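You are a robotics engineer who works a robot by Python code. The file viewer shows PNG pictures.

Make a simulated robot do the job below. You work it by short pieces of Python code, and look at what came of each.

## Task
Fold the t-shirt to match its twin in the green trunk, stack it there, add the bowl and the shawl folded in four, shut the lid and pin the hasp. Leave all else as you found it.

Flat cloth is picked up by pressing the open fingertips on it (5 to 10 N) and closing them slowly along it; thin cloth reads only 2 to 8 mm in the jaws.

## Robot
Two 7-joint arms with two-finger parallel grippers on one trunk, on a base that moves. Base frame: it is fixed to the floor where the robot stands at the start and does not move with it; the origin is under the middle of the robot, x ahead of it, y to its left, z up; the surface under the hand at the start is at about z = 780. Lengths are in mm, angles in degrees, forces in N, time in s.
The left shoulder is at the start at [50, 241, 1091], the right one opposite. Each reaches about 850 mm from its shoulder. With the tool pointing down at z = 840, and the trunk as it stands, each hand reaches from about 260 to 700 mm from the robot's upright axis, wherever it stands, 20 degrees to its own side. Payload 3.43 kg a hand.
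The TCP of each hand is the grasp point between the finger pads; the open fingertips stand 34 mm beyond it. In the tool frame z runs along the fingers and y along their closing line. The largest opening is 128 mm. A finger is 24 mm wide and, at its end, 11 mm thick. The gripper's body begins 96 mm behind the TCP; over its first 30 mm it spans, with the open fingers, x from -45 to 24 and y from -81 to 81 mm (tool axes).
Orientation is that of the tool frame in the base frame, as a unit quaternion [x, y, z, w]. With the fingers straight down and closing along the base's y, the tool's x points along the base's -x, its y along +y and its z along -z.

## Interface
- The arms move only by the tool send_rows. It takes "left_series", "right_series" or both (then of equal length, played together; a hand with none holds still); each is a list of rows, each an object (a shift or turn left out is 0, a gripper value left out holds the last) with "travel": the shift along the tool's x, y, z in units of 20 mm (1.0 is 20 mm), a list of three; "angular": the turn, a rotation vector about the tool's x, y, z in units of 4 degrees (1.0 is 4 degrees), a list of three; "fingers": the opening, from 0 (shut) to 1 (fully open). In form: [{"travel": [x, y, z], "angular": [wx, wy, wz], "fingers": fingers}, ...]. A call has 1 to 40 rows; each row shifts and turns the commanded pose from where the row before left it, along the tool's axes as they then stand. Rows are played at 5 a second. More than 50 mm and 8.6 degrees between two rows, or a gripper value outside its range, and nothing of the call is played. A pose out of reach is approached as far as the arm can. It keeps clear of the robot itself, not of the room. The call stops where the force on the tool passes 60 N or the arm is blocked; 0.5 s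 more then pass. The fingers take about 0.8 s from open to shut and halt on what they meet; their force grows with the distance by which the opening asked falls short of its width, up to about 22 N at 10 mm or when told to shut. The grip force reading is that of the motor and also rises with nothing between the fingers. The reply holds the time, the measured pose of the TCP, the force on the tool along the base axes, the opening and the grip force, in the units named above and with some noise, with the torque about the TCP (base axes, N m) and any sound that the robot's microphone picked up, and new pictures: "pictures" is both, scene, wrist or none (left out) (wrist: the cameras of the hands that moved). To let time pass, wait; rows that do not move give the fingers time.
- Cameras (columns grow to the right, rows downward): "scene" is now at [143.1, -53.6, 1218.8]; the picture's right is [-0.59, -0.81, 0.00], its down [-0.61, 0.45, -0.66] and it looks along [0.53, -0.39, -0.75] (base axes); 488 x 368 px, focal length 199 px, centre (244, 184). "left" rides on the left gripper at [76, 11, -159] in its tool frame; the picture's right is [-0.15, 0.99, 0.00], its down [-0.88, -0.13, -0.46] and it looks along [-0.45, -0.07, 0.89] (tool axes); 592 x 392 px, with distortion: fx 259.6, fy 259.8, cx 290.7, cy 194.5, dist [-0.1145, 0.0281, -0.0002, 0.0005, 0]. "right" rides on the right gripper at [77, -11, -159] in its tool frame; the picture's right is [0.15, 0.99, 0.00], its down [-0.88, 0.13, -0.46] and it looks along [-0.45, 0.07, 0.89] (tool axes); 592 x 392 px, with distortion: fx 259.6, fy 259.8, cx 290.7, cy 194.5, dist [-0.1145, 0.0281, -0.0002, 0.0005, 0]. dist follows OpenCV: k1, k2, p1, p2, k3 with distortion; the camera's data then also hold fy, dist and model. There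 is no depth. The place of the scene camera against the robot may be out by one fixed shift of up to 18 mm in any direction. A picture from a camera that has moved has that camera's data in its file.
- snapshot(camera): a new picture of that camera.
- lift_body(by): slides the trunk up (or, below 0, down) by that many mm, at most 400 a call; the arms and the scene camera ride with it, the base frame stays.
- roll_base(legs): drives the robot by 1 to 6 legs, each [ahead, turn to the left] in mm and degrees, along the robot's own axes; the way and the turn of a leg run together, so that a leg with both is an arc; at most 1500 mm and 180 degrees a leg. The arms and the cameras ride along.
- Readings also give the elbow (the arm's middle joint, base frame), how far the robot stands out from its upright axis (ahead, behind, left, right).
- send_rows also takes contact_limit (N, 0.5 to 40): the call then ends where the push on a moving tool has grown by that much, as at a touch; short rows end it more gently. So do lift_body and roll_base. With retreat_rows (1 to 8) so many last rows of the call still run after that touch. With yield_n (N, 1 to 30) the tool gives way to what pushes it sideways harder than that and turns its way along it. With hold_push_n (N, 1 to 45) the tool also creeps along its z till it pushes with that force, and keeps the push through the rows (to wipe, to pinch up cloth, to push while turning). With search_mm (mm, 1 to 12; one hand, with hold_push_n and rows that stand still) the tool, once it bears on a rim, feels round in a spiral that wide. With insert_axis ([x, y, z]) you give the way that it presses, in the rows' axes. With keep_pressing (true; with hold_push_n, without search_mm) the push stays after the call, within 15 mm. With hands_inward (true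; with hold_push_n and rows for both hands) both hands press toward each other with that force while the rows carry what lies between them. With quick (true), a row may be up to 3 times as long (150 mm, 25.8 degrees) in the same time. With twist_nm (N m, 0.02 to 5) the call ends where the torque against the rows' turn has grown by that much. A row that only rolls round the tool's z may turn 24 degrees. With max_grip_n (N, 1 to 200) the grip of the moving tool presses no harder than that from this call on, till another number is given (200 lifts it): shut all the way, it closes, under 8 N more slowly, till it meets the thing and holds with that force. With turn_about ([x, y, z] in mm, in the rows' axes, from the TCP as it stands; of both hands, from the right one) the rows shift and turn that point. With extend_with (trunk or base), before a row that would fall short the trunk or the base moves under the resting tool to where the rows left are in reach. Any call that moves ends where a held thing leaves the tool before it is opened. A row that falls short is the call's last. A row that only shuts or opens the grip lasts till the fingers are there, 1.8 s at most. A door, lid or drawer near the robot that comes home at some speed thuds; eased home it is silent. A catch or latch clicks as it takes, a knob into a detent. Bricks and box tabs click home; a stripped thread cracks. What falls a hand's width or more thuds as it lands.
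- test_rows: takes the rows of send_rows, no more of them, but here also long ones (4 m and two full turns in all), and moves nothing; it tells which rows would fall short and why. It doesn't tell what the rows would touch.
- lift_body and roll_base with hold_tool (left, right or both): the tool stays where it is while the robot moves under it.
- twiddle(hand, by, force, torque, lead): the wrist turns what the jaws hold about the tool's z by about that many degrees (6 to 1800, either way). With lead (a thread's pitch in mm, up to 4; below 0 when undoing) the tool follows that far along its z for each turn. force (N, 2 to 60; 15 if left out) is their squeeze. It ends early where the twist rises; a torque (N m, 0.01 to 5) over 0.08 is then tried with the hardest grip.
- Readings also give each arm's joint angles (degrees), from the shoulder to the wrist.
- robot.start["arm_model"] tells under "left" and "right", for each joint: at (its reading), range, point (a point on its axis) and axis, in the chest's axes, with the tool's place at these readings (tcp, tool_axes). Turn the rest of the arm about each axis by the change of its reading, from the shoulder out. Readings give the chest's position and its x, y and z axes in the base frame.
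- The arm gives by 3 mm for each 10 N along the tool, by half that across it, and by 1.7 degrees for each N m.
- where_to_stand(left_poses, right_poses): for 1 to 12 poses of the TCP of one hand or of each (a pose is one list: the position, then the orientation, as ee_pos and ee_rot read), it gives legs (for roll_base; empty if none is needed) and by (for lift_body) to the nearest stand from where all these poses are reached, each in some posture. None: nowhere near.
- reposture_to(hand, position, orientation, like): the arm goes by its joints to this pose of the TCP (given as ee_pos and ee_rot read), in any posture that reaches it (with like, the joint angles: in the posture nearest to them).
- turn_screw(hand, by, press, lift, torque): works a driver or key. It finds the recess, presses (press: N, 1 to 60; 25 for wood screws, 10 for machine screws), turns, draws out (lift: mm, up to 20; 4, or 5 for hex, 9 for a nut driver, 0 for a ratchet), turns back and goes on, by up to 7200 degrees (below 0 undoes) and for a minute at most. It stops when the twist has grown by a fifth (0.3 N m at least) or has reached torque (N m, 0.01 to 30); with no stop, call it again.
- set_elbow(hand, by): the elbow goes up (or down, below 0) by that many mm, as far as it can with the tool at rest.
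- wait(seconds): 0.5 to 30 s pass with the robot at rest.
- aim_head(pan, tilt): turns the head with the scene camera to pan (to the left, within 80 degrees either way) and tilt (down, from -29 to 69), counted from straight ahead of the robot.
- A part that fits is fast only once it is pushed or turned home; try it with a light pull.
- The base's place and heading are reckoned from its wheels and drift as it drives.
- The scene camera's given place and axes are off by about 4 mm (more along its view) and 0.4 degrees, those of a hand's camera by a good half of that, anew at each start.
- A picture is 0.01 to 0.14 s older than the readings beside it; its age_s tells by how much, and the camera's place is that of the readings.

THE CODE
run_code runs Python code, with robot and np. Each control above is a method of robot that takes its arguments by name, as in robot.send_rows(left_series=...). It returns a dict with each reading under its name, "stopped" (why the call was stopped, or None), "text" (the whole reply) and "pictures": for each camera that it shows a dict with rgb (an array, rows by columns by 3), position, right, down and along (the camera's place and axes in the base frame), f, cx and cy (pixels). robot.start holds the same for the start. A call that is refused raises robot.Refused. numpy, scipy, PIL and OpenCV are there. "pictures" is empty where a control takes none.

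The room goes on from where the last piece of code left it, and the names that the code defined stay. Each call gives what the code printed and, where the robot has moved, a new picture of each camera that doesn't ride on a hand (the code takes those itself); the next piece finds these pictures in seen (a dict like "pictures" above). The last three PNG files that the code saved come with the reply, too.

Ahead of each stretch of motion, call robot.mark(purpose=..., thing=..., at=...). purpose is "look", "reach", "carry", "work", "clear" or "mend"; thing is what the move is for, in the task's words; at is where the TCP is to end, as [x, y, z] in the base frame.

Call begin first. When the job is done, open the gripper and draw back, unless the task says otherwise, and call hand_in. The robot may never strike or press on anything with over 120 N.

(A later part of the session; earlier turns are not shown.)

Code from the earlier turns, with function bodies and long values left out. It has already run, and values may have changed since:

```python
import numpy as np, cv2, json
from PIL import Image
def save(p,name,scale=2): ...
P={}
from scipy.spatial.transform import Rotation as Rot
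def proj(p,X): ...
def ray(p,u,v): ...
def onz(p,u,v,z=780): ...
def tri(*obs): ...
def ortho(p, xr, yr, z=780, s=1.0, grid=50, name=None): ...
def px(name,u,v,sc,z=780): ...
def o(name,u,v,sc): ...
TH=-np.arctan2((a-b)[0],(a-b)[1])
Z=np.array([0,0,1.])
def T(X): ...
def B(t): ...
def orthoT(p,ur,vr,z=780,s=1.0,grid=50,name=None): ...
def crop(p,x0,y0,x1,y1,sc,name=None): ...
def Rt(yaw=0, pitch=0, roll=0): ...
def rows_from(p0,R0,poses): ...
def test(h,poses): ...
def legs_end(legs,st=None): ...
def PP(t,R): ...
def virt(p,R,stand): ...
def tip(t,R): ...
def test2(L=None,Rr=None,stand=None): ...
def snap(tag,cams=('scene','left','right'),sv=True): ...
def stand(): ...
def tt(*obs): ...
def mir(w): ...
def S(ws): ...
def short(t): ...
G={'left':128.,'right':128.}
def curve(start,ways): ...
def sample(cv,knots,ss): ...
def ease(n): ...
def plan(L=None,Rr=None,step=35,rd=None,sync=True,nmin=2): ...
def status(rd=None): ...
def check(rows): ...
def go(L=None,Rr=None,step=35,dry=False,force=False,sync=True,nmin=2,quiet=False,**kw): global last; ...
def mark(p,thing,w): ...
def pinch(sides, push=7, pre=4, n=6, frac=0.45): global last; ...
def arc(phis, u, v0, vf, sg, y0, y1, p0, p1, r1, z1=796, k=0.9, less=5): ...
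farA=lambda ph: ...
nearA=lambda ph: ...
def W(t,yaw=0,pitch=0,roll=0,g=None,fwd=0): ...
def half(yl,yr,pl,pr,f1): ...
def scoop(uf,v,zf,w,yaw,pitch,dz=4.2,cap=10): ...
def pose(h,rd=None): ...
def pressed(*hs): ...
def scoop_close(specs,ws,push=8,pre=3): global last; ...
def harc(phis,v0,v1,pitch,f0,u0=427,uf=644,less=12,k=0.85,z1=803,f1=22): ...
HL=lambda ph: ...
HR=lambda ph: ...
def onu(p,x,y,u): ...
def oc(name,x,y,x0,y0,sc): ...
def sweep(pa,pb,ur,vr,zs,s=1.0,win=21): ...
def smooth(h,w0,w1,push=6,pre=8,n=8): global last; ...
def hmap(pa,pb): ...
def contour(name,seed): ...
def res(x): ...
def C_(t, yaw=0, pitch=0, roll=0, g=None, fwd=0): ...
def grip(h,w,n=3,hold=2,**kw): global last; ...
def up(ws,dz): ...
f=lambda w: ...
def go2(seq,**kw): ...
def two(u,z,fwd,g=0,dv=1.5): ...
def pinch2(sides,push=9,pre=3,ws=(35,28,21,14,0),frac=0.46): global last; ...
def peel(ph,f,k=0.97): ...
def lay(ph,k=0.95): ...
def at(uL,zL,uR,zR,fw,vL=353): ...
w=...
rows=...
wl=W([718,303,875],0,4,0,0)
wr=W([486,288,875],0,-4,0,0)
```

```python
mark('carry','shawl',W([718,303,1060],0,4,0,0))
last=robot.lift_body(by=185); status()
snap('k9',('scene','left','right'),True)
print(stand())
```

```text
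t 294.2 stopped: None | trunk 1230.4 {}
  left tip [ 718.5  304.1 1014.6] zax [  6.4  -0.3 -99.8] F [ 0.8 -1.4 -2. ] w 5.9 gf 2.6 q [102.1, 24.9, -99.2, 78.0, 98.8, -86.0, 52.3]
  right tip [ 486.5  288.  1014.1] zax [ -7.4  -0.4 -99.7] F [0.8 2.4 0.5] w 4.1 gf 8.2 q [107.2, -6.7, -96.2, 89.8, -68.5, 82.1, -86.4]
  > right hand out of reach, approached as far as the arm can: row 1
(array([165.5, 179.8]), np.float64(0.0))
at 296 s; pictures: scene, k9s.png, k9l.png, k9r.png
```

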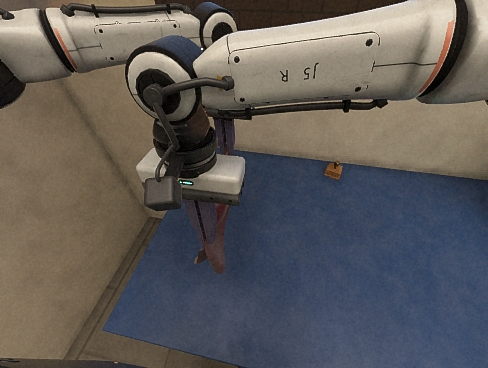

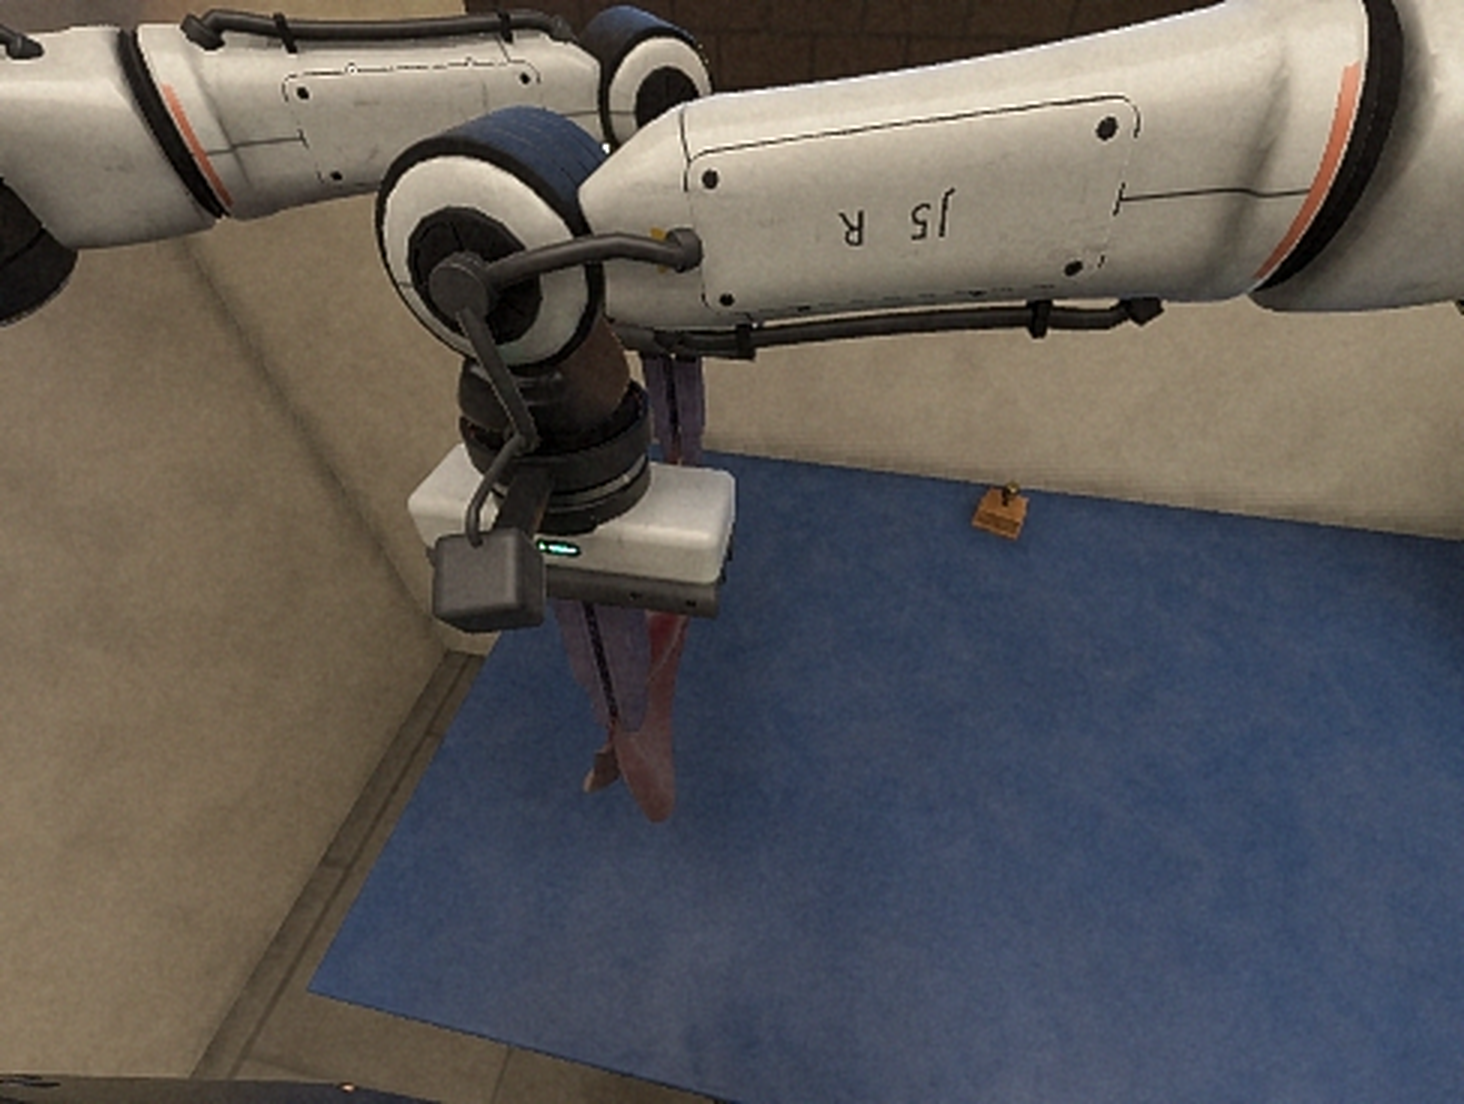

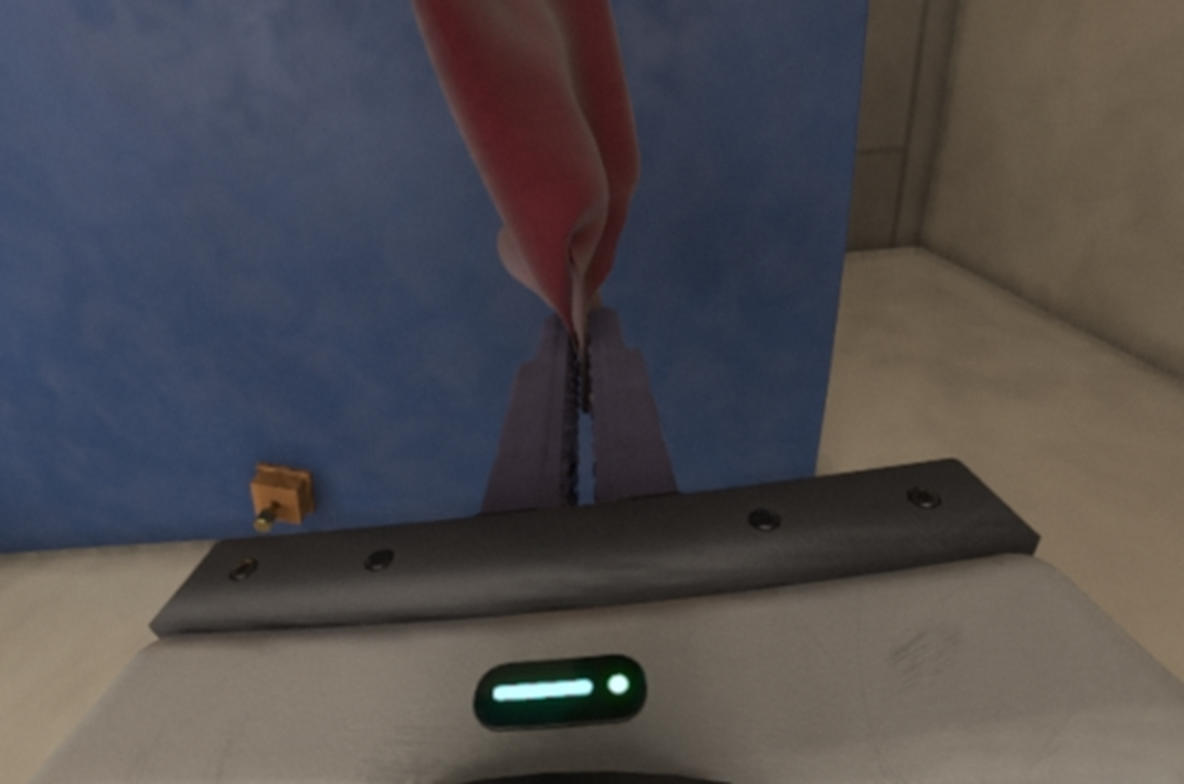

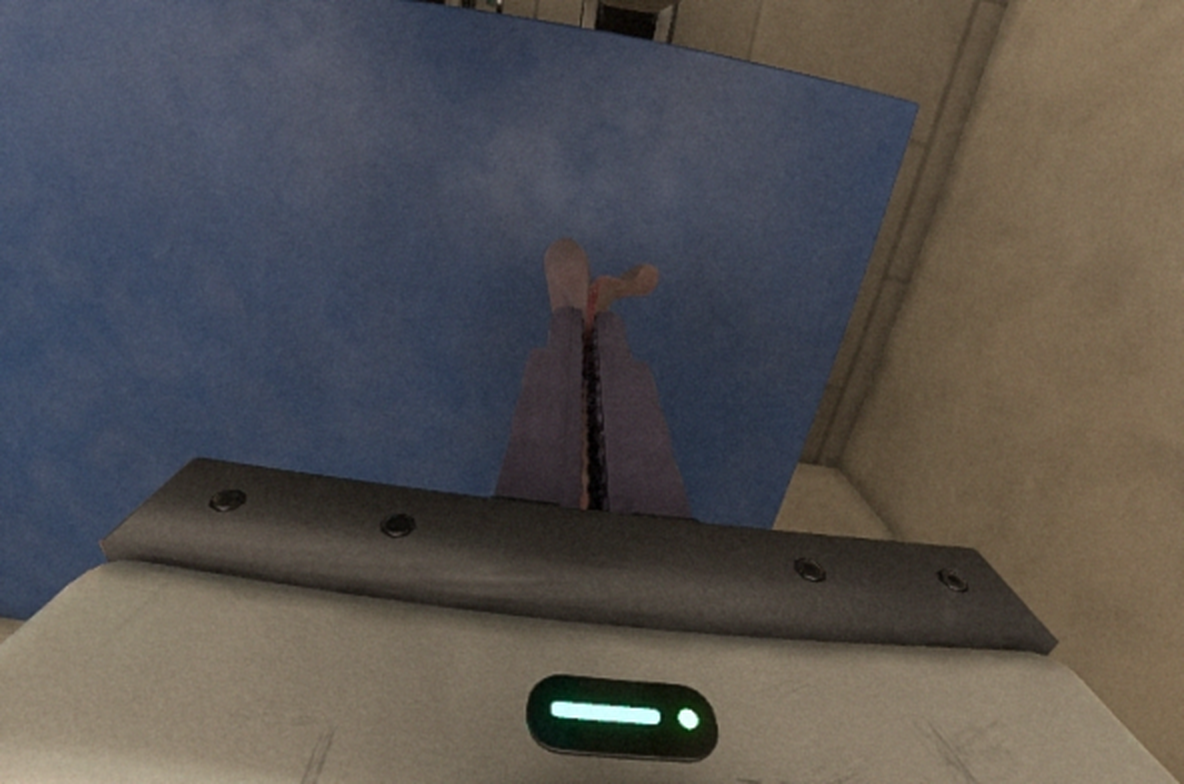

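```python
print(last['text'])
am=robot.start['arm_model']; print(am['left'])
for rl,rr in ((0,0),(-8,8),(-5,0)):
    print(rl,rr,short(test2([W([718,303,1055],0,4,rl,0)],[W([486,288,1055],0,-4,rr,0)])))
```

```text
clock: 294.2
left_ee_pos: [756.4, 182.9, 1048.5]
left_ee_rot: [0.081, 0.996, -0.004, 0.032]
left_force: [0.6, -1.5, -2.0]
left_ft_torque: [0.5, 0.31, -0.01]
left_width: 5.9
left_grasp_force: 2.6
left_joint angles: [102.1, 24.9, -99.2, 78.0, 98.8, -86.0, 52.3]
left_elbow: [581.0, 440.0, 1288.0]
right_ee_pos: [529.6, 204.2, 1048.0]
right_ee_rot: [0.08, 0.996, 0.001, -0.037]
right_force: [1.2, 2.2, 0.5]
right_ft_torque: [-0.44, 0.25, -0.07]
right_width: 4.1
right_grasp_force: 8.2
right_joint angles: [107.2, -6.7, -96.2, 89.8, -68.5, 82.1, -86.4]
right_elbow: [501.0, -93.0, 1319.0]
right hand out of reach, approached as far as the arm can: row 1
trunk travel left (down, up): [-401.0, 0.0]
robot x, y, heading: [192.7, 150.3, -9.4]
stands out: [590.0, 280.0, 420.0, 300.0]
chest position: [193.9, 145.7, 1230.4]
chest axes: [[0.9866, -0.1634, -0.0001], [0.1634, 0.9866, 0.0], [0.0001, 0.0, 1.0]]
head pan, tilt: [10.1, 48.0]
{'at': [103.24, 10.86, -89.39, 71.89, 101.45, -96.94, 61.9], 'range': [[-66.0, 170.0], [-23.0, 147.0], [-147.0, 147.0], [2.0, 144.0], [-164.0, 164.0], [-115.0, 115.0], [-172.0, 172.0]], 'point': [[50.0, 176.7, 0.0], [50.0, 241.1, 0.0], [138.9, 258.7, 20.9], [350.0, 279.9, 70.8], [412.1, 205.6, 86.3], [507.7, 27.1, 110.9], [507.7, 27.1, 55.9]], 'axis': [[0.0, -1.0, 0.0], [-0.2289, 0.0, 0.9734], [-0.956, -0.1883, -0.2248], [0.2309, -0.0105, -0.9729], [-0.469, 0.8749, -0.1208], [-0.8813, -0.4725, 0.0], [0.0001, -0.0001, 1.0]], 'slides': [False, False, False, False, False, False, False], 'tcp': [507.7, 27.1, -125.1], 'tool_axes': [[-1.0, -0.0016, 0.0001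], [-0.0016, 1.0, 0.0001], [-0.0001, 0.0001, -1.0]]}
0 0 OK
-8 8 OK
-5 0 OK
at 296 s; pictures: scene
```

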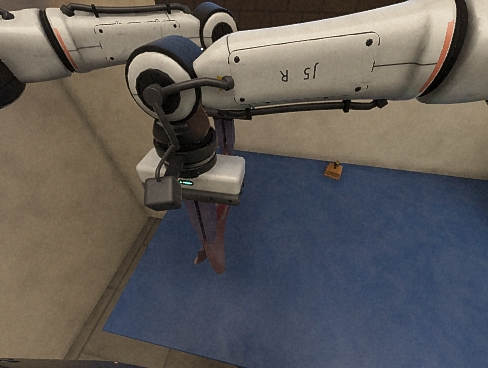

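```python
def dz(w,d): return (w[0]+np.array([0,0,d]),w[1],w[2])
hovL=W([737,-935,1055],0,6,-5,0); hovR=W([505,-935,1055],0,-4,0,0)
midL=W([737,-935,910],0,6,-8,0); midR=W([505,-935,910],0,-4,-8,0)
endL=W([737,-828,800],0,4,-25,0); endR=W([505,-828,800],0,-4,-25,0)
for st in ((150,-600,-35),(150,-650,-30),(160,-680,-25),(165,-720,-15),(165,-800,0),(165,-870,0)):
    a=short(test2([hovL,dz(midL,140),dz(endL,140)],[hovR,dz(midR,140),dz(endR,140)],stand=st))
    out=[]
    for pit in (35,45,55,65):
        sh=np.array(st[:2])+Rot.from_euler('z',st[2],degrees=True).apply([50,241,0])[:2]
        yaw=np.degrees(np.arctan2(-49-sh[1],961-sh[0]))
        t=test2([dz(C_([961,-49,832],yaw,pit,0,30),200)],None,stand=st)
        out.append((pit,round(yaw),short(t)[:40]))
    print(st,a,'\n    ',out)
```

```text
(150, -600, -35) left  row 1 (row 1: the arm is stretched; short by 4.0 mm and 1.0  
     [(35, 31, 'OK'), (45, 31, 'OK'), (55, 31, 'OK'), (65, 31, 'OK')]
(150, -650, -30) OK 
     [(35, 33, 'left  row 1 (row 1: the arm is stretched'), (45, 33, 'OK'), (55, 33, 'OK'), (65, 33, 'OK')]
(160, -680, -25) OK 
     [(35, 34, 'left  row 1 (row 1: the arm is stretched'), (45, 34, 'left  row 1 (row 1: the arm is stretched'), (55, 34, 'OK'), (65, 34, 'OK')]
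(165, -720, -15) OK 
     [(35, 33, 'left  row 1 (row 1: the arm is stretched'), (45, 33, 'left  row 1 (row 1: the arm is stretched'), (55, 33, 'left  row 1 (row 1: the arm is stretched'), (65, 33, 'left  row 1 (row 1: the arm is stretched')]
(165, -800, 0) left  row 1, 2 (row 1: the arm would meet the robot's body; short by 22.0 mm and 0.0  
     [(35, 34, 'left  row 1 (row 1: the arm is stretched'), (45, 34, 'left  row 1 (row 1: the arm is stretched'), (55, 34, 'left  row 1 (row 1: the arm is stretched'), (65, 34, 'left  row 1 (row 1: the arm is stretched')]
(165, -870, 0) OK 
     [(35, 38, 'left  row 1 (row 1: the arm is stretched'), (45, 38, 'left  row 1 (row 1: the arm is stretched'), (55, 38, 'left  row 1 (row 1: the arm is stretched'), (65, 38, 'left  row 1 (row 1: the arm is stretched')]
at 296 s; pictures: scene
```

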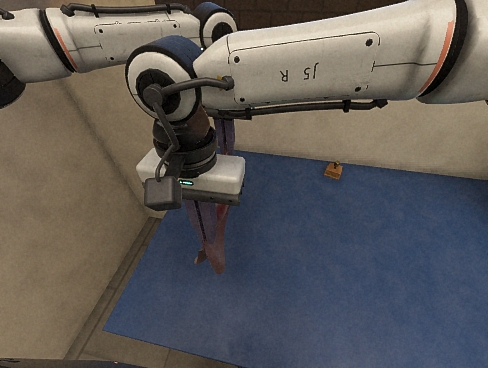

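```python
legs=[[-157,-90],[790,0],[157,60]]
print(legs_end(legs))
wl=W([722,300,1055],0,5,-3,0); wr=W([485,290,1055],0,-4,-3,0)
mark('carry','shawl',W([681,-809,1055]))
if go([wl],[wr],step=15,quiet=True):
    last=robot.roll_base(legs=legs); status(); print(stand())
snap('m0',('scene','left','right'),True)
```

```text
(array([ 140.8, -640.1]), np.float64(-30.0))
t 312.7 stopped: stopped in leg 3: the robot was blocked (the scanner: something stands in the base's way); the commanded pose is now the measured one | trunk 1230.4 {}
  left tip [ 616.2 -890.8 1055.5] zax [  3.6 -10.3 -99.4] F [-0.2 -1.1 -1.3] w 5.9 gf 2.8 q [104.6, 26.4, -95.6, 78.2, 100.3, -87.8, 51.7]
  right tip [ 427.4 -747.1 1056.1] zax [ -7.9   0.7 -99.7] F [3.1 2.5 2.3] w 3.7 gf 8.0 q [111.2, -8.8, -92.6, 85.7, -64.9, 88.4, -87.0]
  > stops so far: 1
  > stopped in leg 3: the robot was blocked (the scanner: something stands in the base's way); the commanded pose is now the measured one
(array([ 112.4, -632.1]), np.float64(-39.5))
at 313 s; pictures: scene, m0s.png, m0l.png, m0r.png
```

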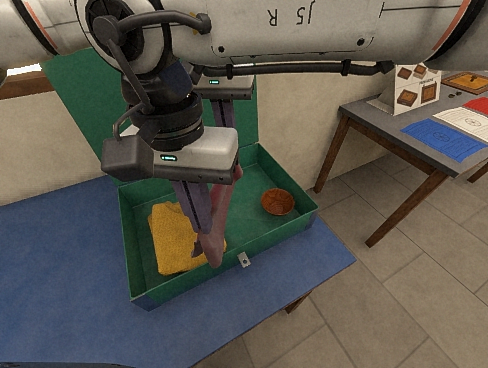

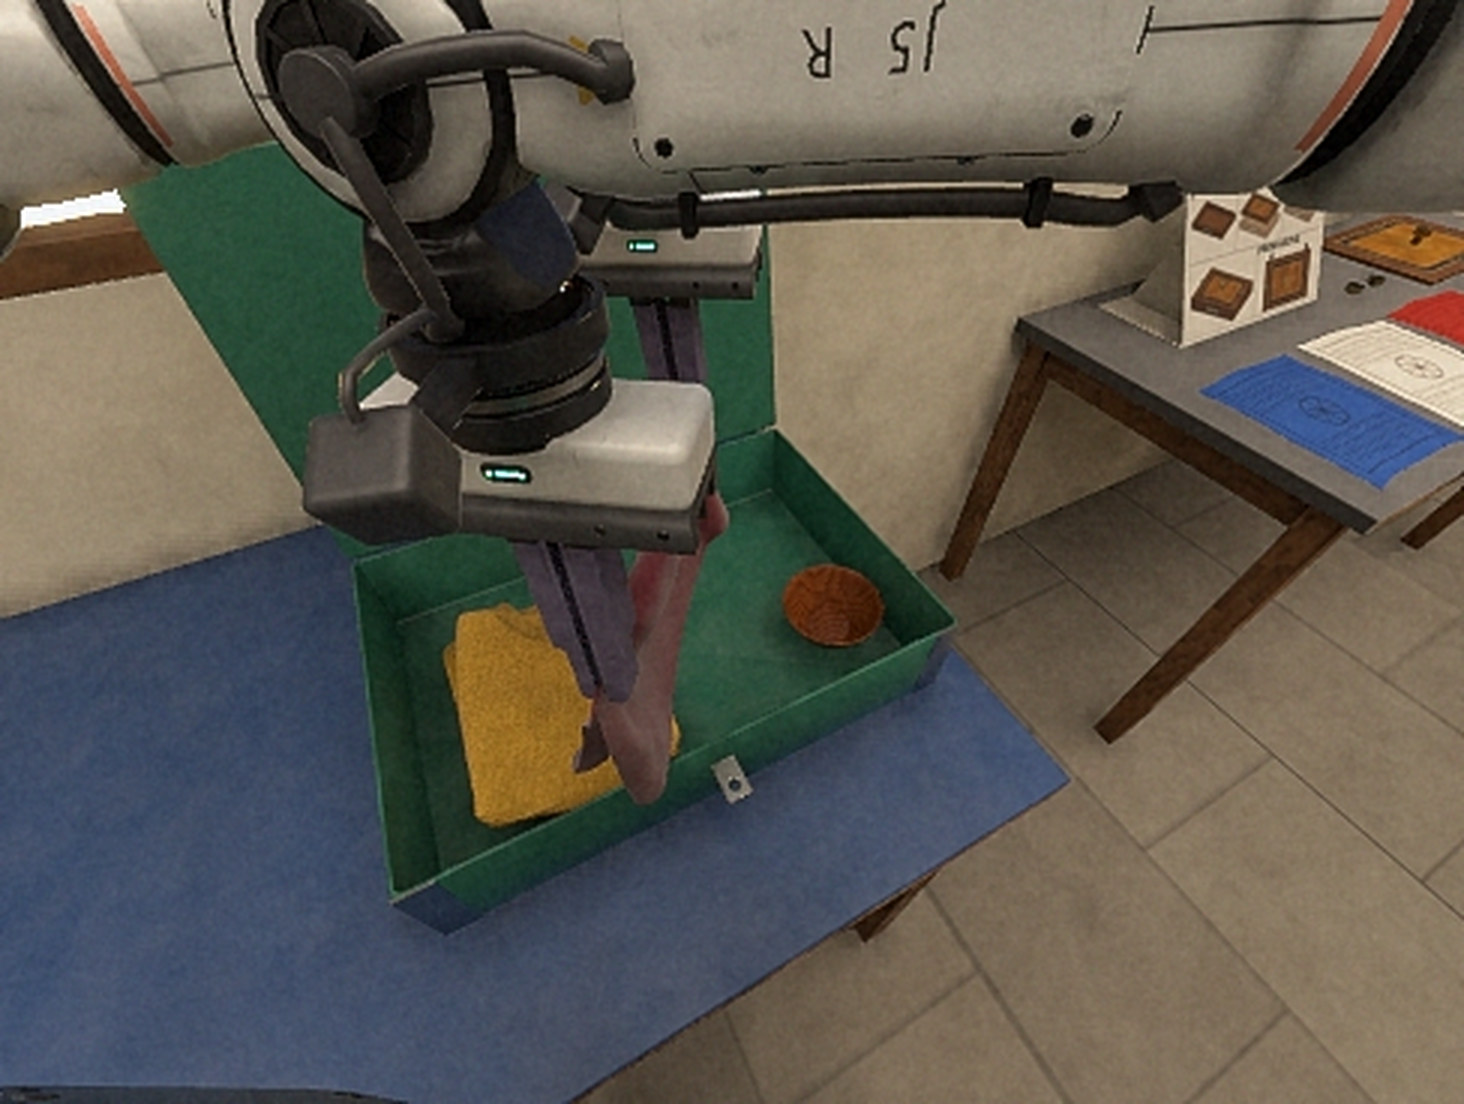

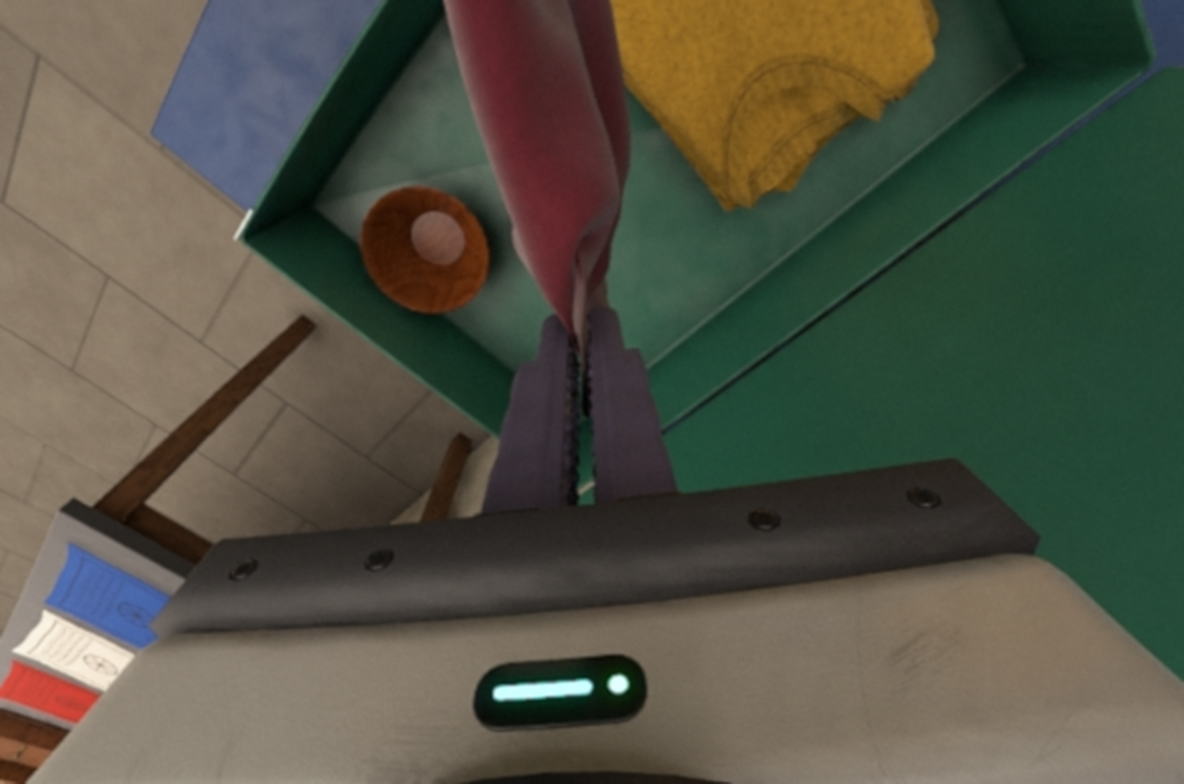

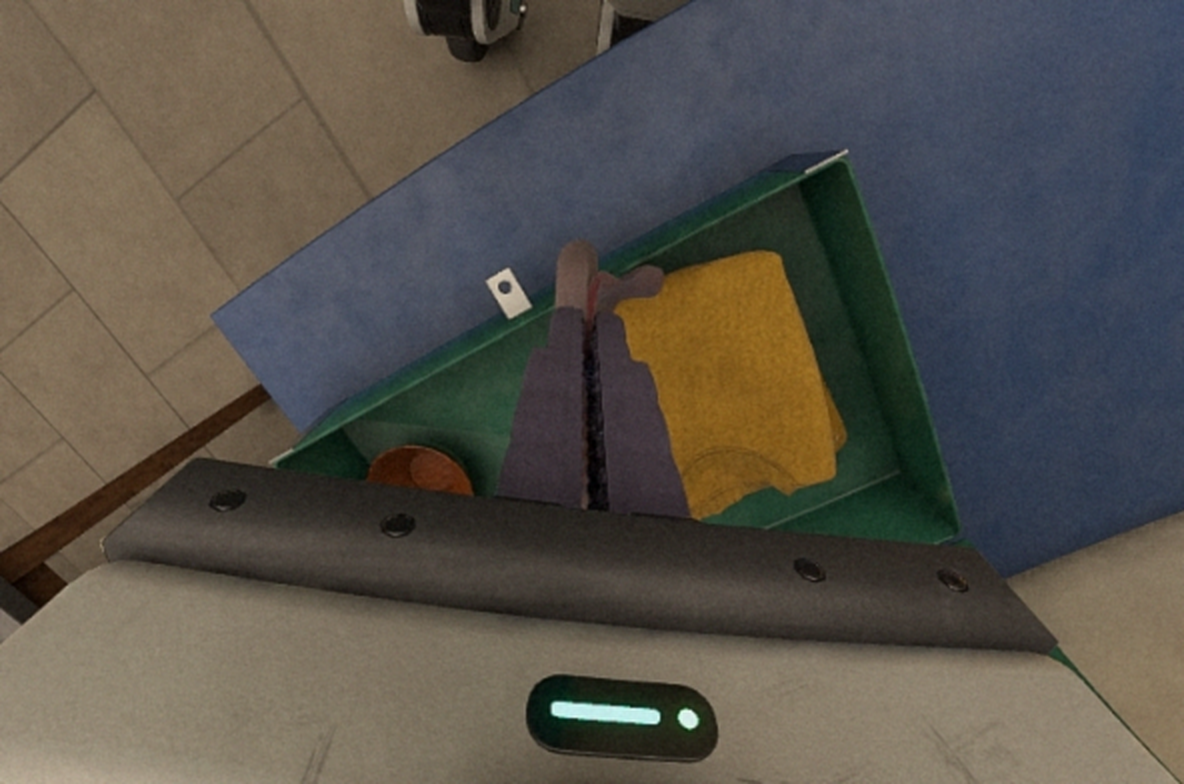

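```python
print(last['text'])
print('staple hole',tt(o('m0s',735,785,3),o('m0r',505,288,2)))
print('FL top corner',tt(o('m0s',392,897,3),o('m0r',847,153,2)))
print('FR top corner',tt(o('m0s',955,624,3),o('m0r',273,464,2),o('m0l',238,238,2)))
print('BL top corner',tt(o('m0s',354,563,3),o('m0r',958,538,2),o('m0l',1152,65,2)))
print('table FR corner',tt(o('m0s',1070,780,3),o('m0r',212,316,2),o('m0l',153,133,2)))
for n,x,y,s in (('m0r',212,316,2),('m0r',695,0,2),('m0r',450,155,2)): print('edge',px(n,x,y,s,781))
orthoT(P['m0l'],(400,860),(-1120,-520),791,1.8,name='m0lo.png')
orthoT(P['m0r'],(200,860),(-1150,-500),781,1.5,name='m0ro.png')
```

```text
clock: 312.7
left_ee_pos: [461.5, -976.0, 1089.3]
left_ee_rot: [0.414, 0.909, -0.045, 0.031]
left_force: [-0.4, -1.0, -1.3]
left_ft_torque: [0.3, 0.01, -0.09]
left_width: 5.9
left_grasp_force: 2.8
left_joint angles: [104.6, 26.4, -95.6, 78.2, 100.3, -87.8, 51.7]
left_elbow: [493.0, -653.0, 1301.0]
right_ee_pos: [302.0, -807.6, 1090.0]
right_ee_rot: [0.414, 0.909, -0.007, -0.039]
right_force: [3.5, 2.0, 2.3]
right_ft_torque: [-0.31, 0.6, 0.02]
right_width: 3.7
right_grasp_force: 8.0
right_joint angles: [111.2, -8.8, -92.6, 85.7, -64.9, 88.4, -87.0]
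right_elbow: [92.0, -1007.0, 1339.0]
trunk travel left (down, up): [-402.0, -1.0]
robot x, y, heading: [7.5, -642.0, -48.9]
stands out: [590.0, 280.0, 430.0, 300.0]
chest position: [5.4, -641.8, 1230.4]
chest axes: [[0.6544, -0.7561, 0.0], [0.7561, 0.6544, 0.0], [0.0, 0.0, 1.0]]
head pan, tilt: [10.1, 48.0]
stops so far: 1
stopped in leg 3: the robot was blocked (the scanner: something stands in the base's way); the commanded pose is now the measured one
staple hole (array([ 411. , -818.5,  848.1]), array([1.1, 1.1]))
FL top corner (array([ 442.7, -568.8,  904. ]), array([1.2, 1.2]))
FR top corner (array([  426.1, -1067.7,   890.9]), array([1.6, 0.5, 2. ]))
BL top corner (array([ 793.3, -582.7,  891.1]), array([1.5, 3.1, 3.3]))
table FR corner (array([  277.7, -1115.7,   775.3]), array([4.7, 1. , 4.2]))
edge [   94.3709712  -1141.04416011   781.        ]
edge [ 201.63297698 -619.50522265  781.        ]
edge [ 158.04565366 -848.79245494  781.        ]
at 313 s; pictures: m0lo.png, m0ro.png
```

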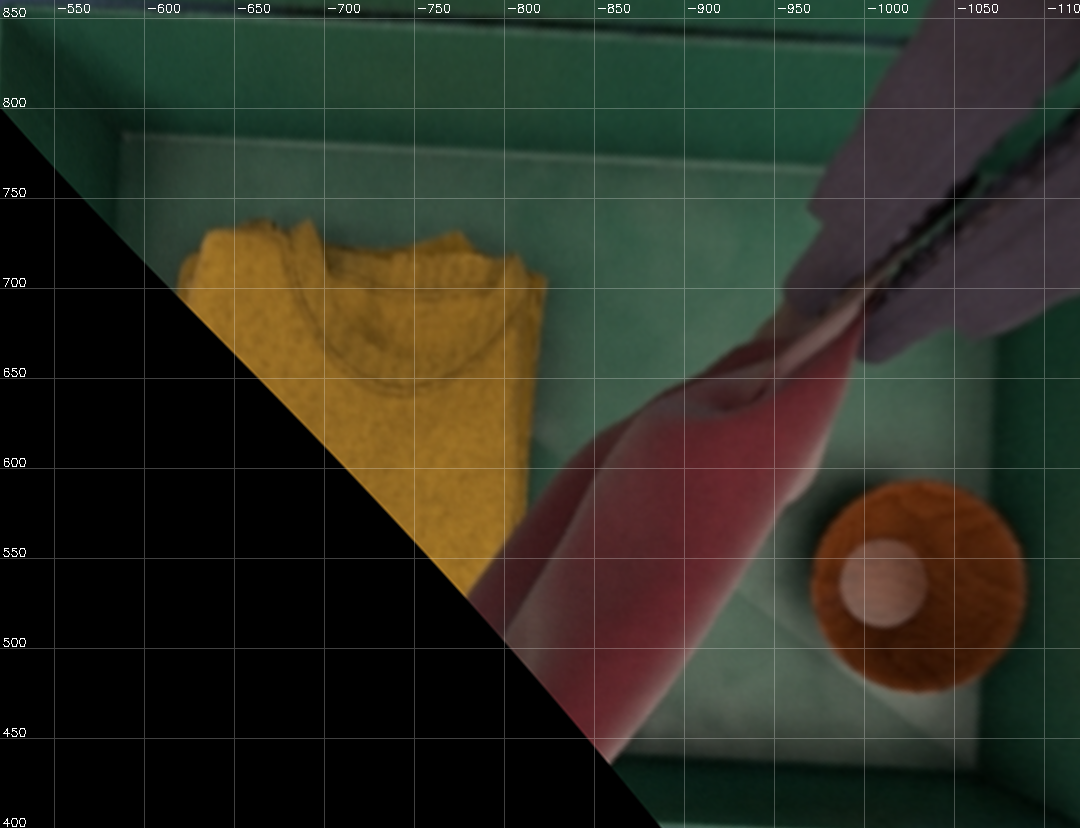

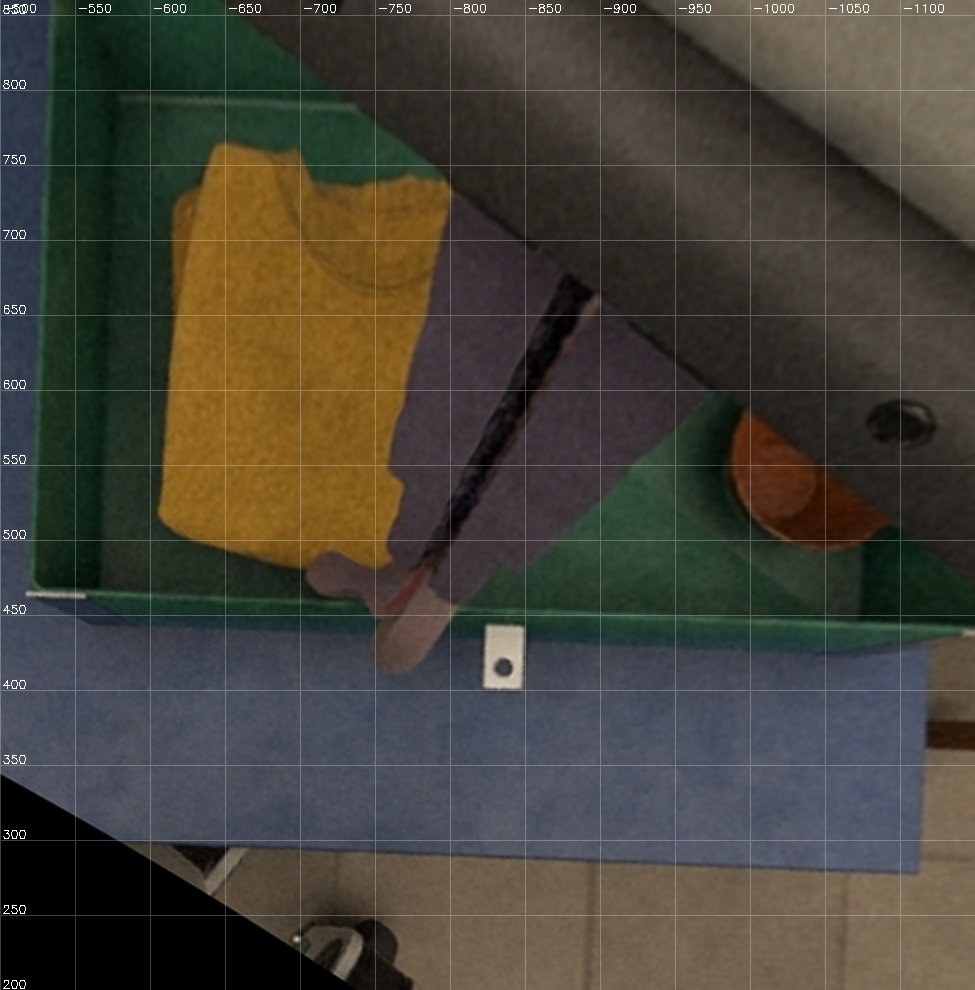

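```python
TH0=TH; TH=TH0-np.radians(2.25)
U=np.array([np.cos(TH),np.sin(TH),0]); V=np.array([-np.sin(TH),np.cos(TH),0])
print(stand()); status()
orthoT(P['m0l'],(420,860),(-1100,-520),788,1.8,name='m0lo.png')
orthoT(P['m0l'],(420,860),(-1100,-520),829,1.8,name='m0lo2.png')
orthoT(P['m0r'],(300,860),(-1100,-520),856,1.8,name='m0ro.png')
```

```text
(array([ 137.2, -627.2]), np.float64(-37.2))
t 312.7 stopped: stopped in leg 3: the robot was blocked (the scanner: something stands in the base's way); the commanded pose is now the measured one | trunk 1230.4 {}
  left tip [ 650.7 -865.9 1055.5] zax [  4.  -10.1 -99.4] F [-0.2 -1.1 -1.3] w 5.9 gf 2.8 q [104.6, 26.4, -95.6, 78.2, 100.3, -87.8, 51.7]
  right tip [ 456.4 -729.7 1056.1] zax [ -7.9   0.4 -99.7] F [3.  2.7 2.3] w 3.7 gf 8.0 q [111.2, -8.8, -92.6, 85.7, -64.9, 88.4, -87.0]
  > stops so far: 1
  > stopped in leg 3: the robot was blocked (the scanner: something stands in the base's way); the commanded pose is now the measured one
at 313 s; pictures: m0lo.png, m0lo2.png, m0ro.png
```

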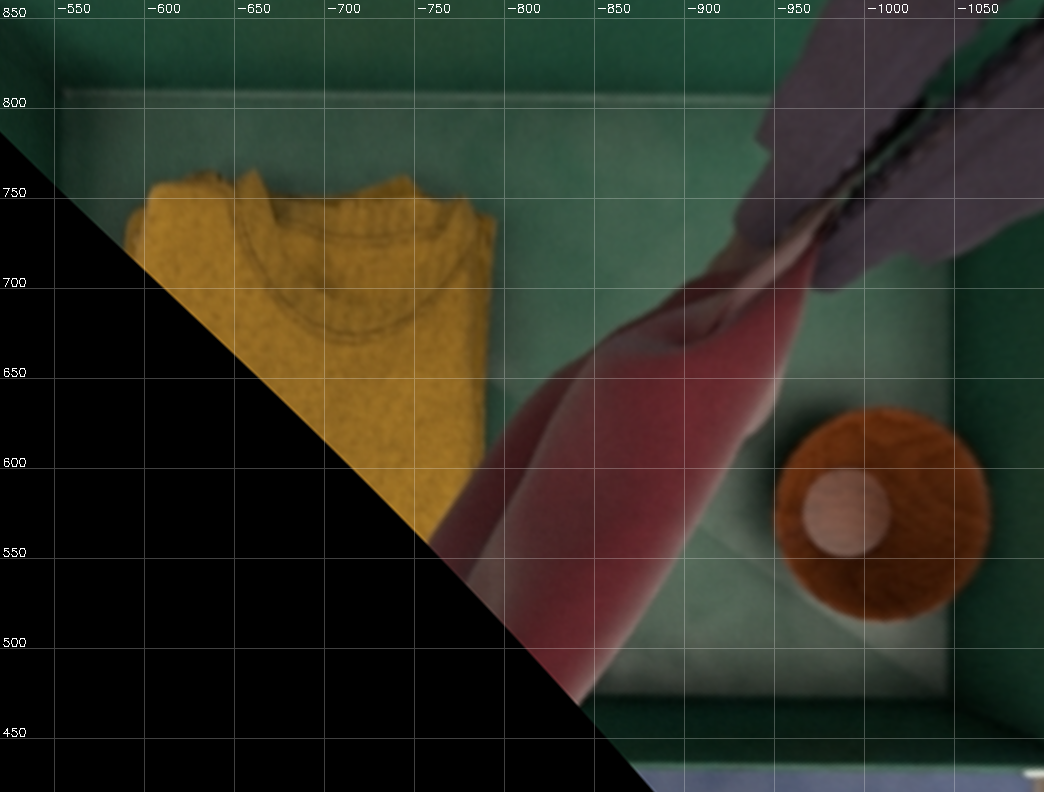

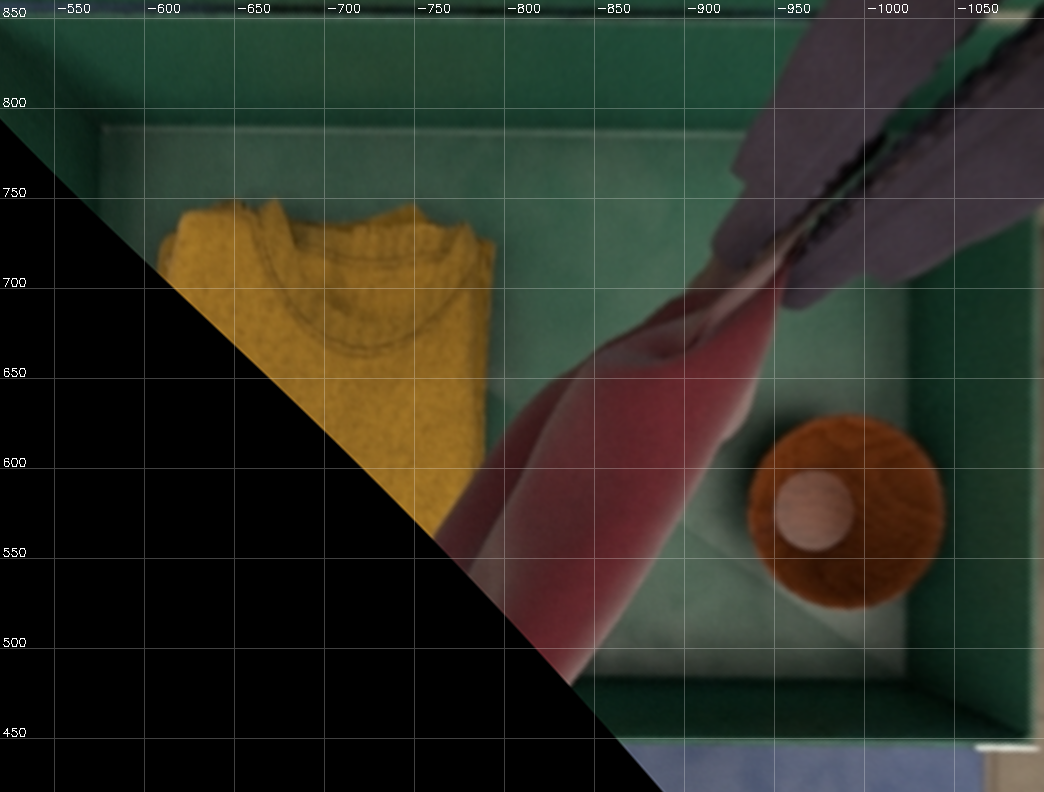

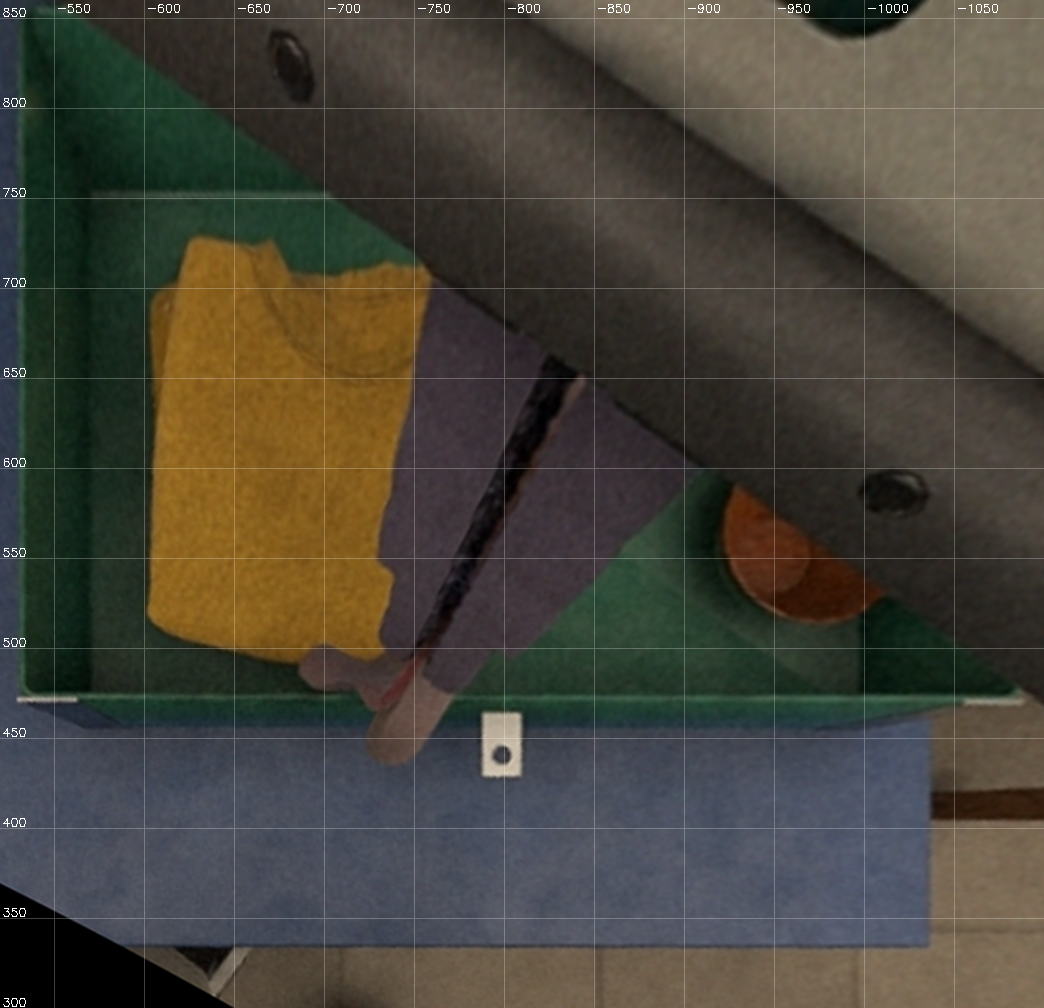

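```python
crop(P['m0s'],170,160,260,280,9,'m0sc.png')
crop(P['m0r'],255,105,355,185,10,'m0rc.png')
print('near-left corner',tt(o('m0s',577,768,3),o('m0r',660,274,2)))
print('near-right corner',tt(o('m0s',645,798,3),o('m0r',578,245,2)))
for rl in (-8,-12,-16):
  for pl in (6,10):
    hovL=W([757,-925,1045],0,pl,rl,0); hovR=W([520,-925,1045],0,-4,-5,0)
    midL=W([757,-930,910],0,pl,rl,0); midR=W([520,-930,910],0,-4,-8,0)
    endL=W([757,-820,800],0,4,-25,0); endR=W([520,-820,800],0,-4,-25,0)
    print(rl,pl,short(test2([hovL,midL,endL],[hovR,midR,endR])))
```

```text
near-left corner (array([ 468.9, -691. ,  952.4]), array([1.6, 1.6]))
near-right corner (array([ 433.1, -725.9,  939.1]), array([1.4, 1.4]))
-8 6 right row 3 (row 3: the arm would meet the robot's body; short by 46.0 mm and 5.0 
-8 10 right row 3 (row 3: the arm would meet the robot's body; short by 46.0 mm and 5.0 
-12 6 right row 3 (row 3: the arm would meet the robot's body; short by 46.0 mm and 5.0 
-12 10 right row 3 (row 3: the arm would meet the robot's body; short by 46.0 mm and 5.0 
-16 6 right row 3 (row 3: the arm would meet the robot's body; short by 46.0 mm and 5.0 
-16 10 right row 3 (row 3: the arm would meet the robot's body; short by 46.0 mm and 5.0
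at 313 s; pictures: scene, m0sc.png, m0rc.png
```

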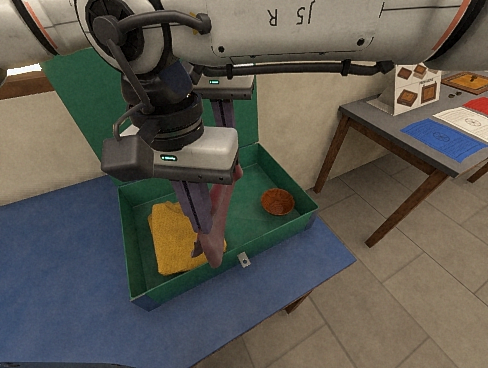

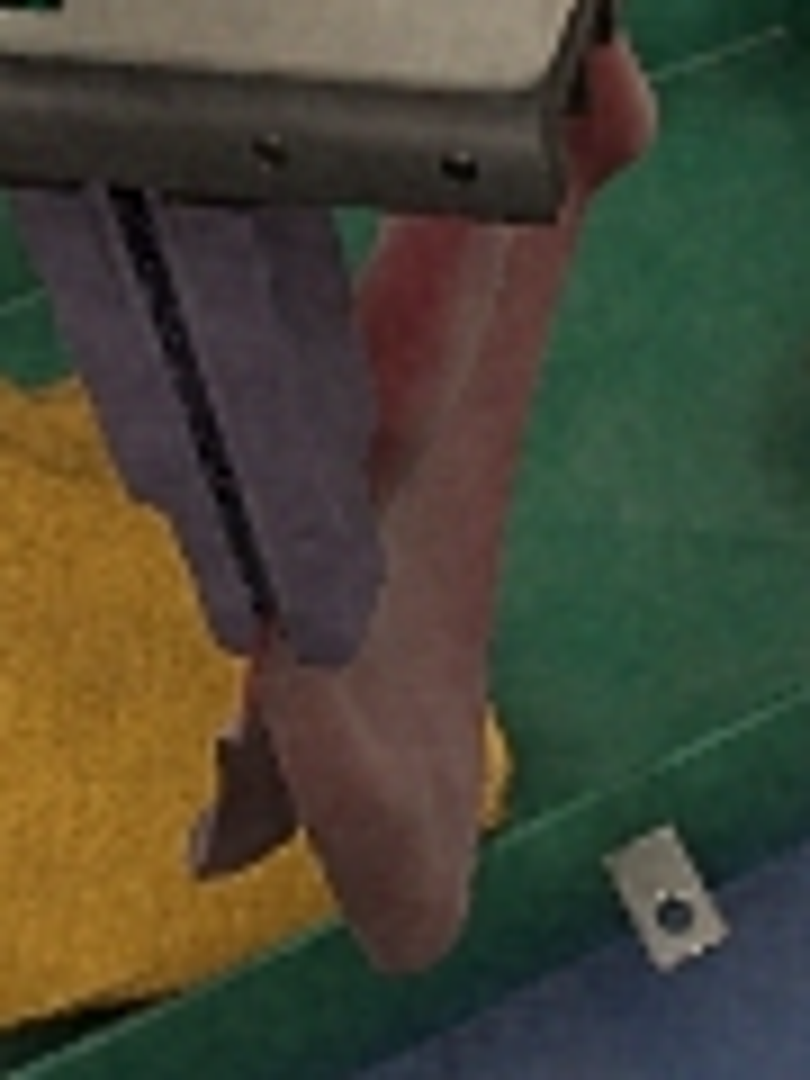

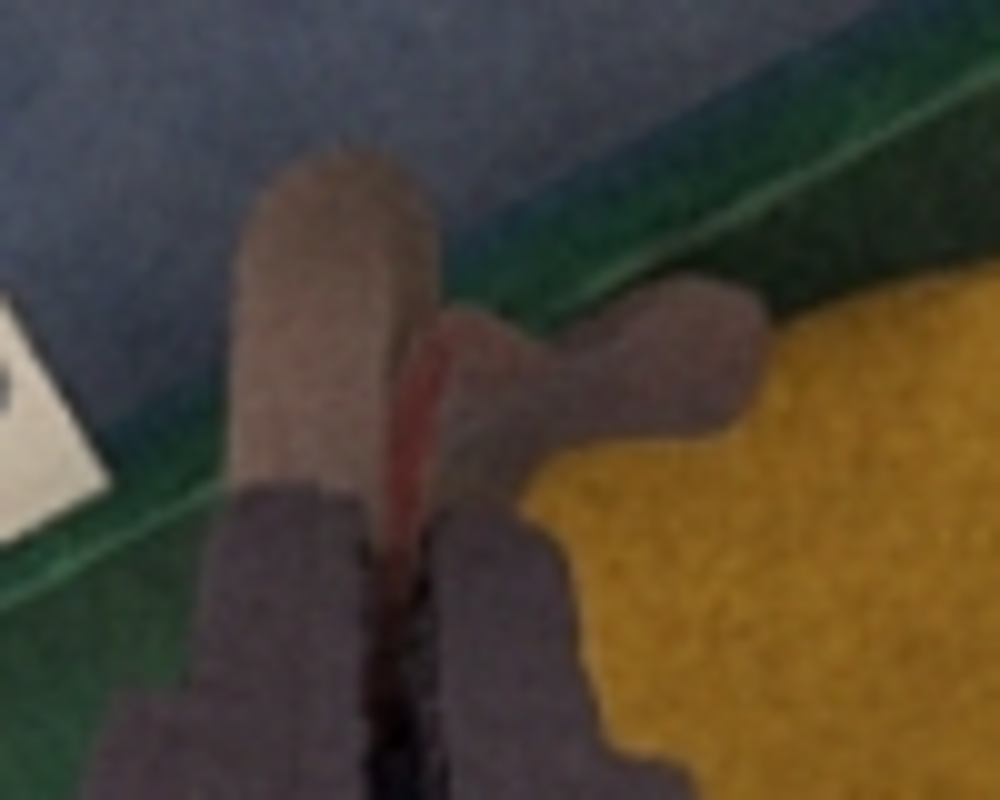

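```python
hovL=W([751,-813,1046],0,7,-3,0); hovR=W([514,-813,1046],0,-3,0,0)
def laypath(d=0):
    L=[W([751,-828,893+d],0,8,0,0),W([751,-856,865+d],0,9,2,0),W([751,-887,830+d],0,11,3,0),W([751,-913,797+d],0,12,4,0)]
    R=[W([514,-828,893+d],0,-3,2,0),W([514,-856,865+d],0,-2,6,0),W([514,-887,830+d],0,-1,10,0),W([514,-913,797+d],0,0,12,0)]
    return L,R
L,R=laypath(135)
print(short(test2([hovL]+L,[hovR]+R)))
print(go([W([705,-845,1054],-18,6,-3,0),hovL],[W([480,-772,1054],-18,-3,-1,0),hovR],step=20,dry=True))
```

```text
OK
dry 12 rows: every row is in reach
False
at 313 s; pictures: scene
```

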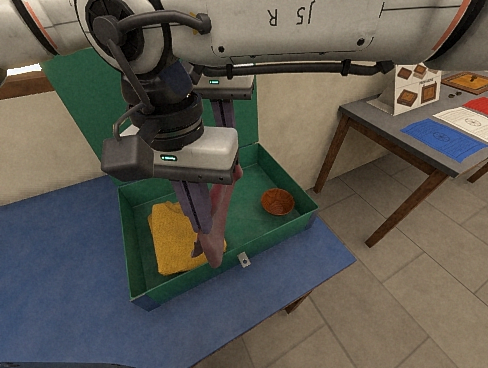

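```python
U0=np.array([np.cos(TH0),np.sin(TH0),0]); V0=np.array([-np.sin(TH0),np.cos(TH0),0])
Xh=885*U0-810*V0+1240*Z
ims=[]
for k,p in P.items():
    try: uv=proj(p,Xh[None])[0]
    except Exception as e: continue
    H_,W_=p['rgb'].shape[:2]
    if np.all(np.isfinite(uv)) and 10<uv[0]<W_-10 and 10<uv[1]<H_-10 and (Xh-np.array(p['position']))@np.array(p['along'])>0:
        print(k,np.round(uv),round(np.linalg.norm(Xh-np.array(p['position']))))
        pad=cv2.copyMakeBorder(p['rgb'],40,40,40,40,cv2.BORDER_CONSTANT)
        x,y=int(uv[0])+40,int(uv[1])+40
        c=cv2.resize(pad[y-35:y+35,x-35:x+35],None,fx=4,fy=4,interpolation=cv2.INTER_CUBIC).copy()
        cv2.putText(c,k,(3,15),0,0.6,(255,255,0),1); ims.append(c)
n=len(ims); 
while len(ims)%5: ims.append(np.zeros_like(ims[0]))
Image.fromarray(np.vstack([np.hstack(ims[i:i+5]) for i in range(0,len(ims),5)])).save('hasps.png')
```

```text
s1 [230. 110.] 1048
m0s [146.  35.] 658
at 313 s; pictures: hasps.png
```

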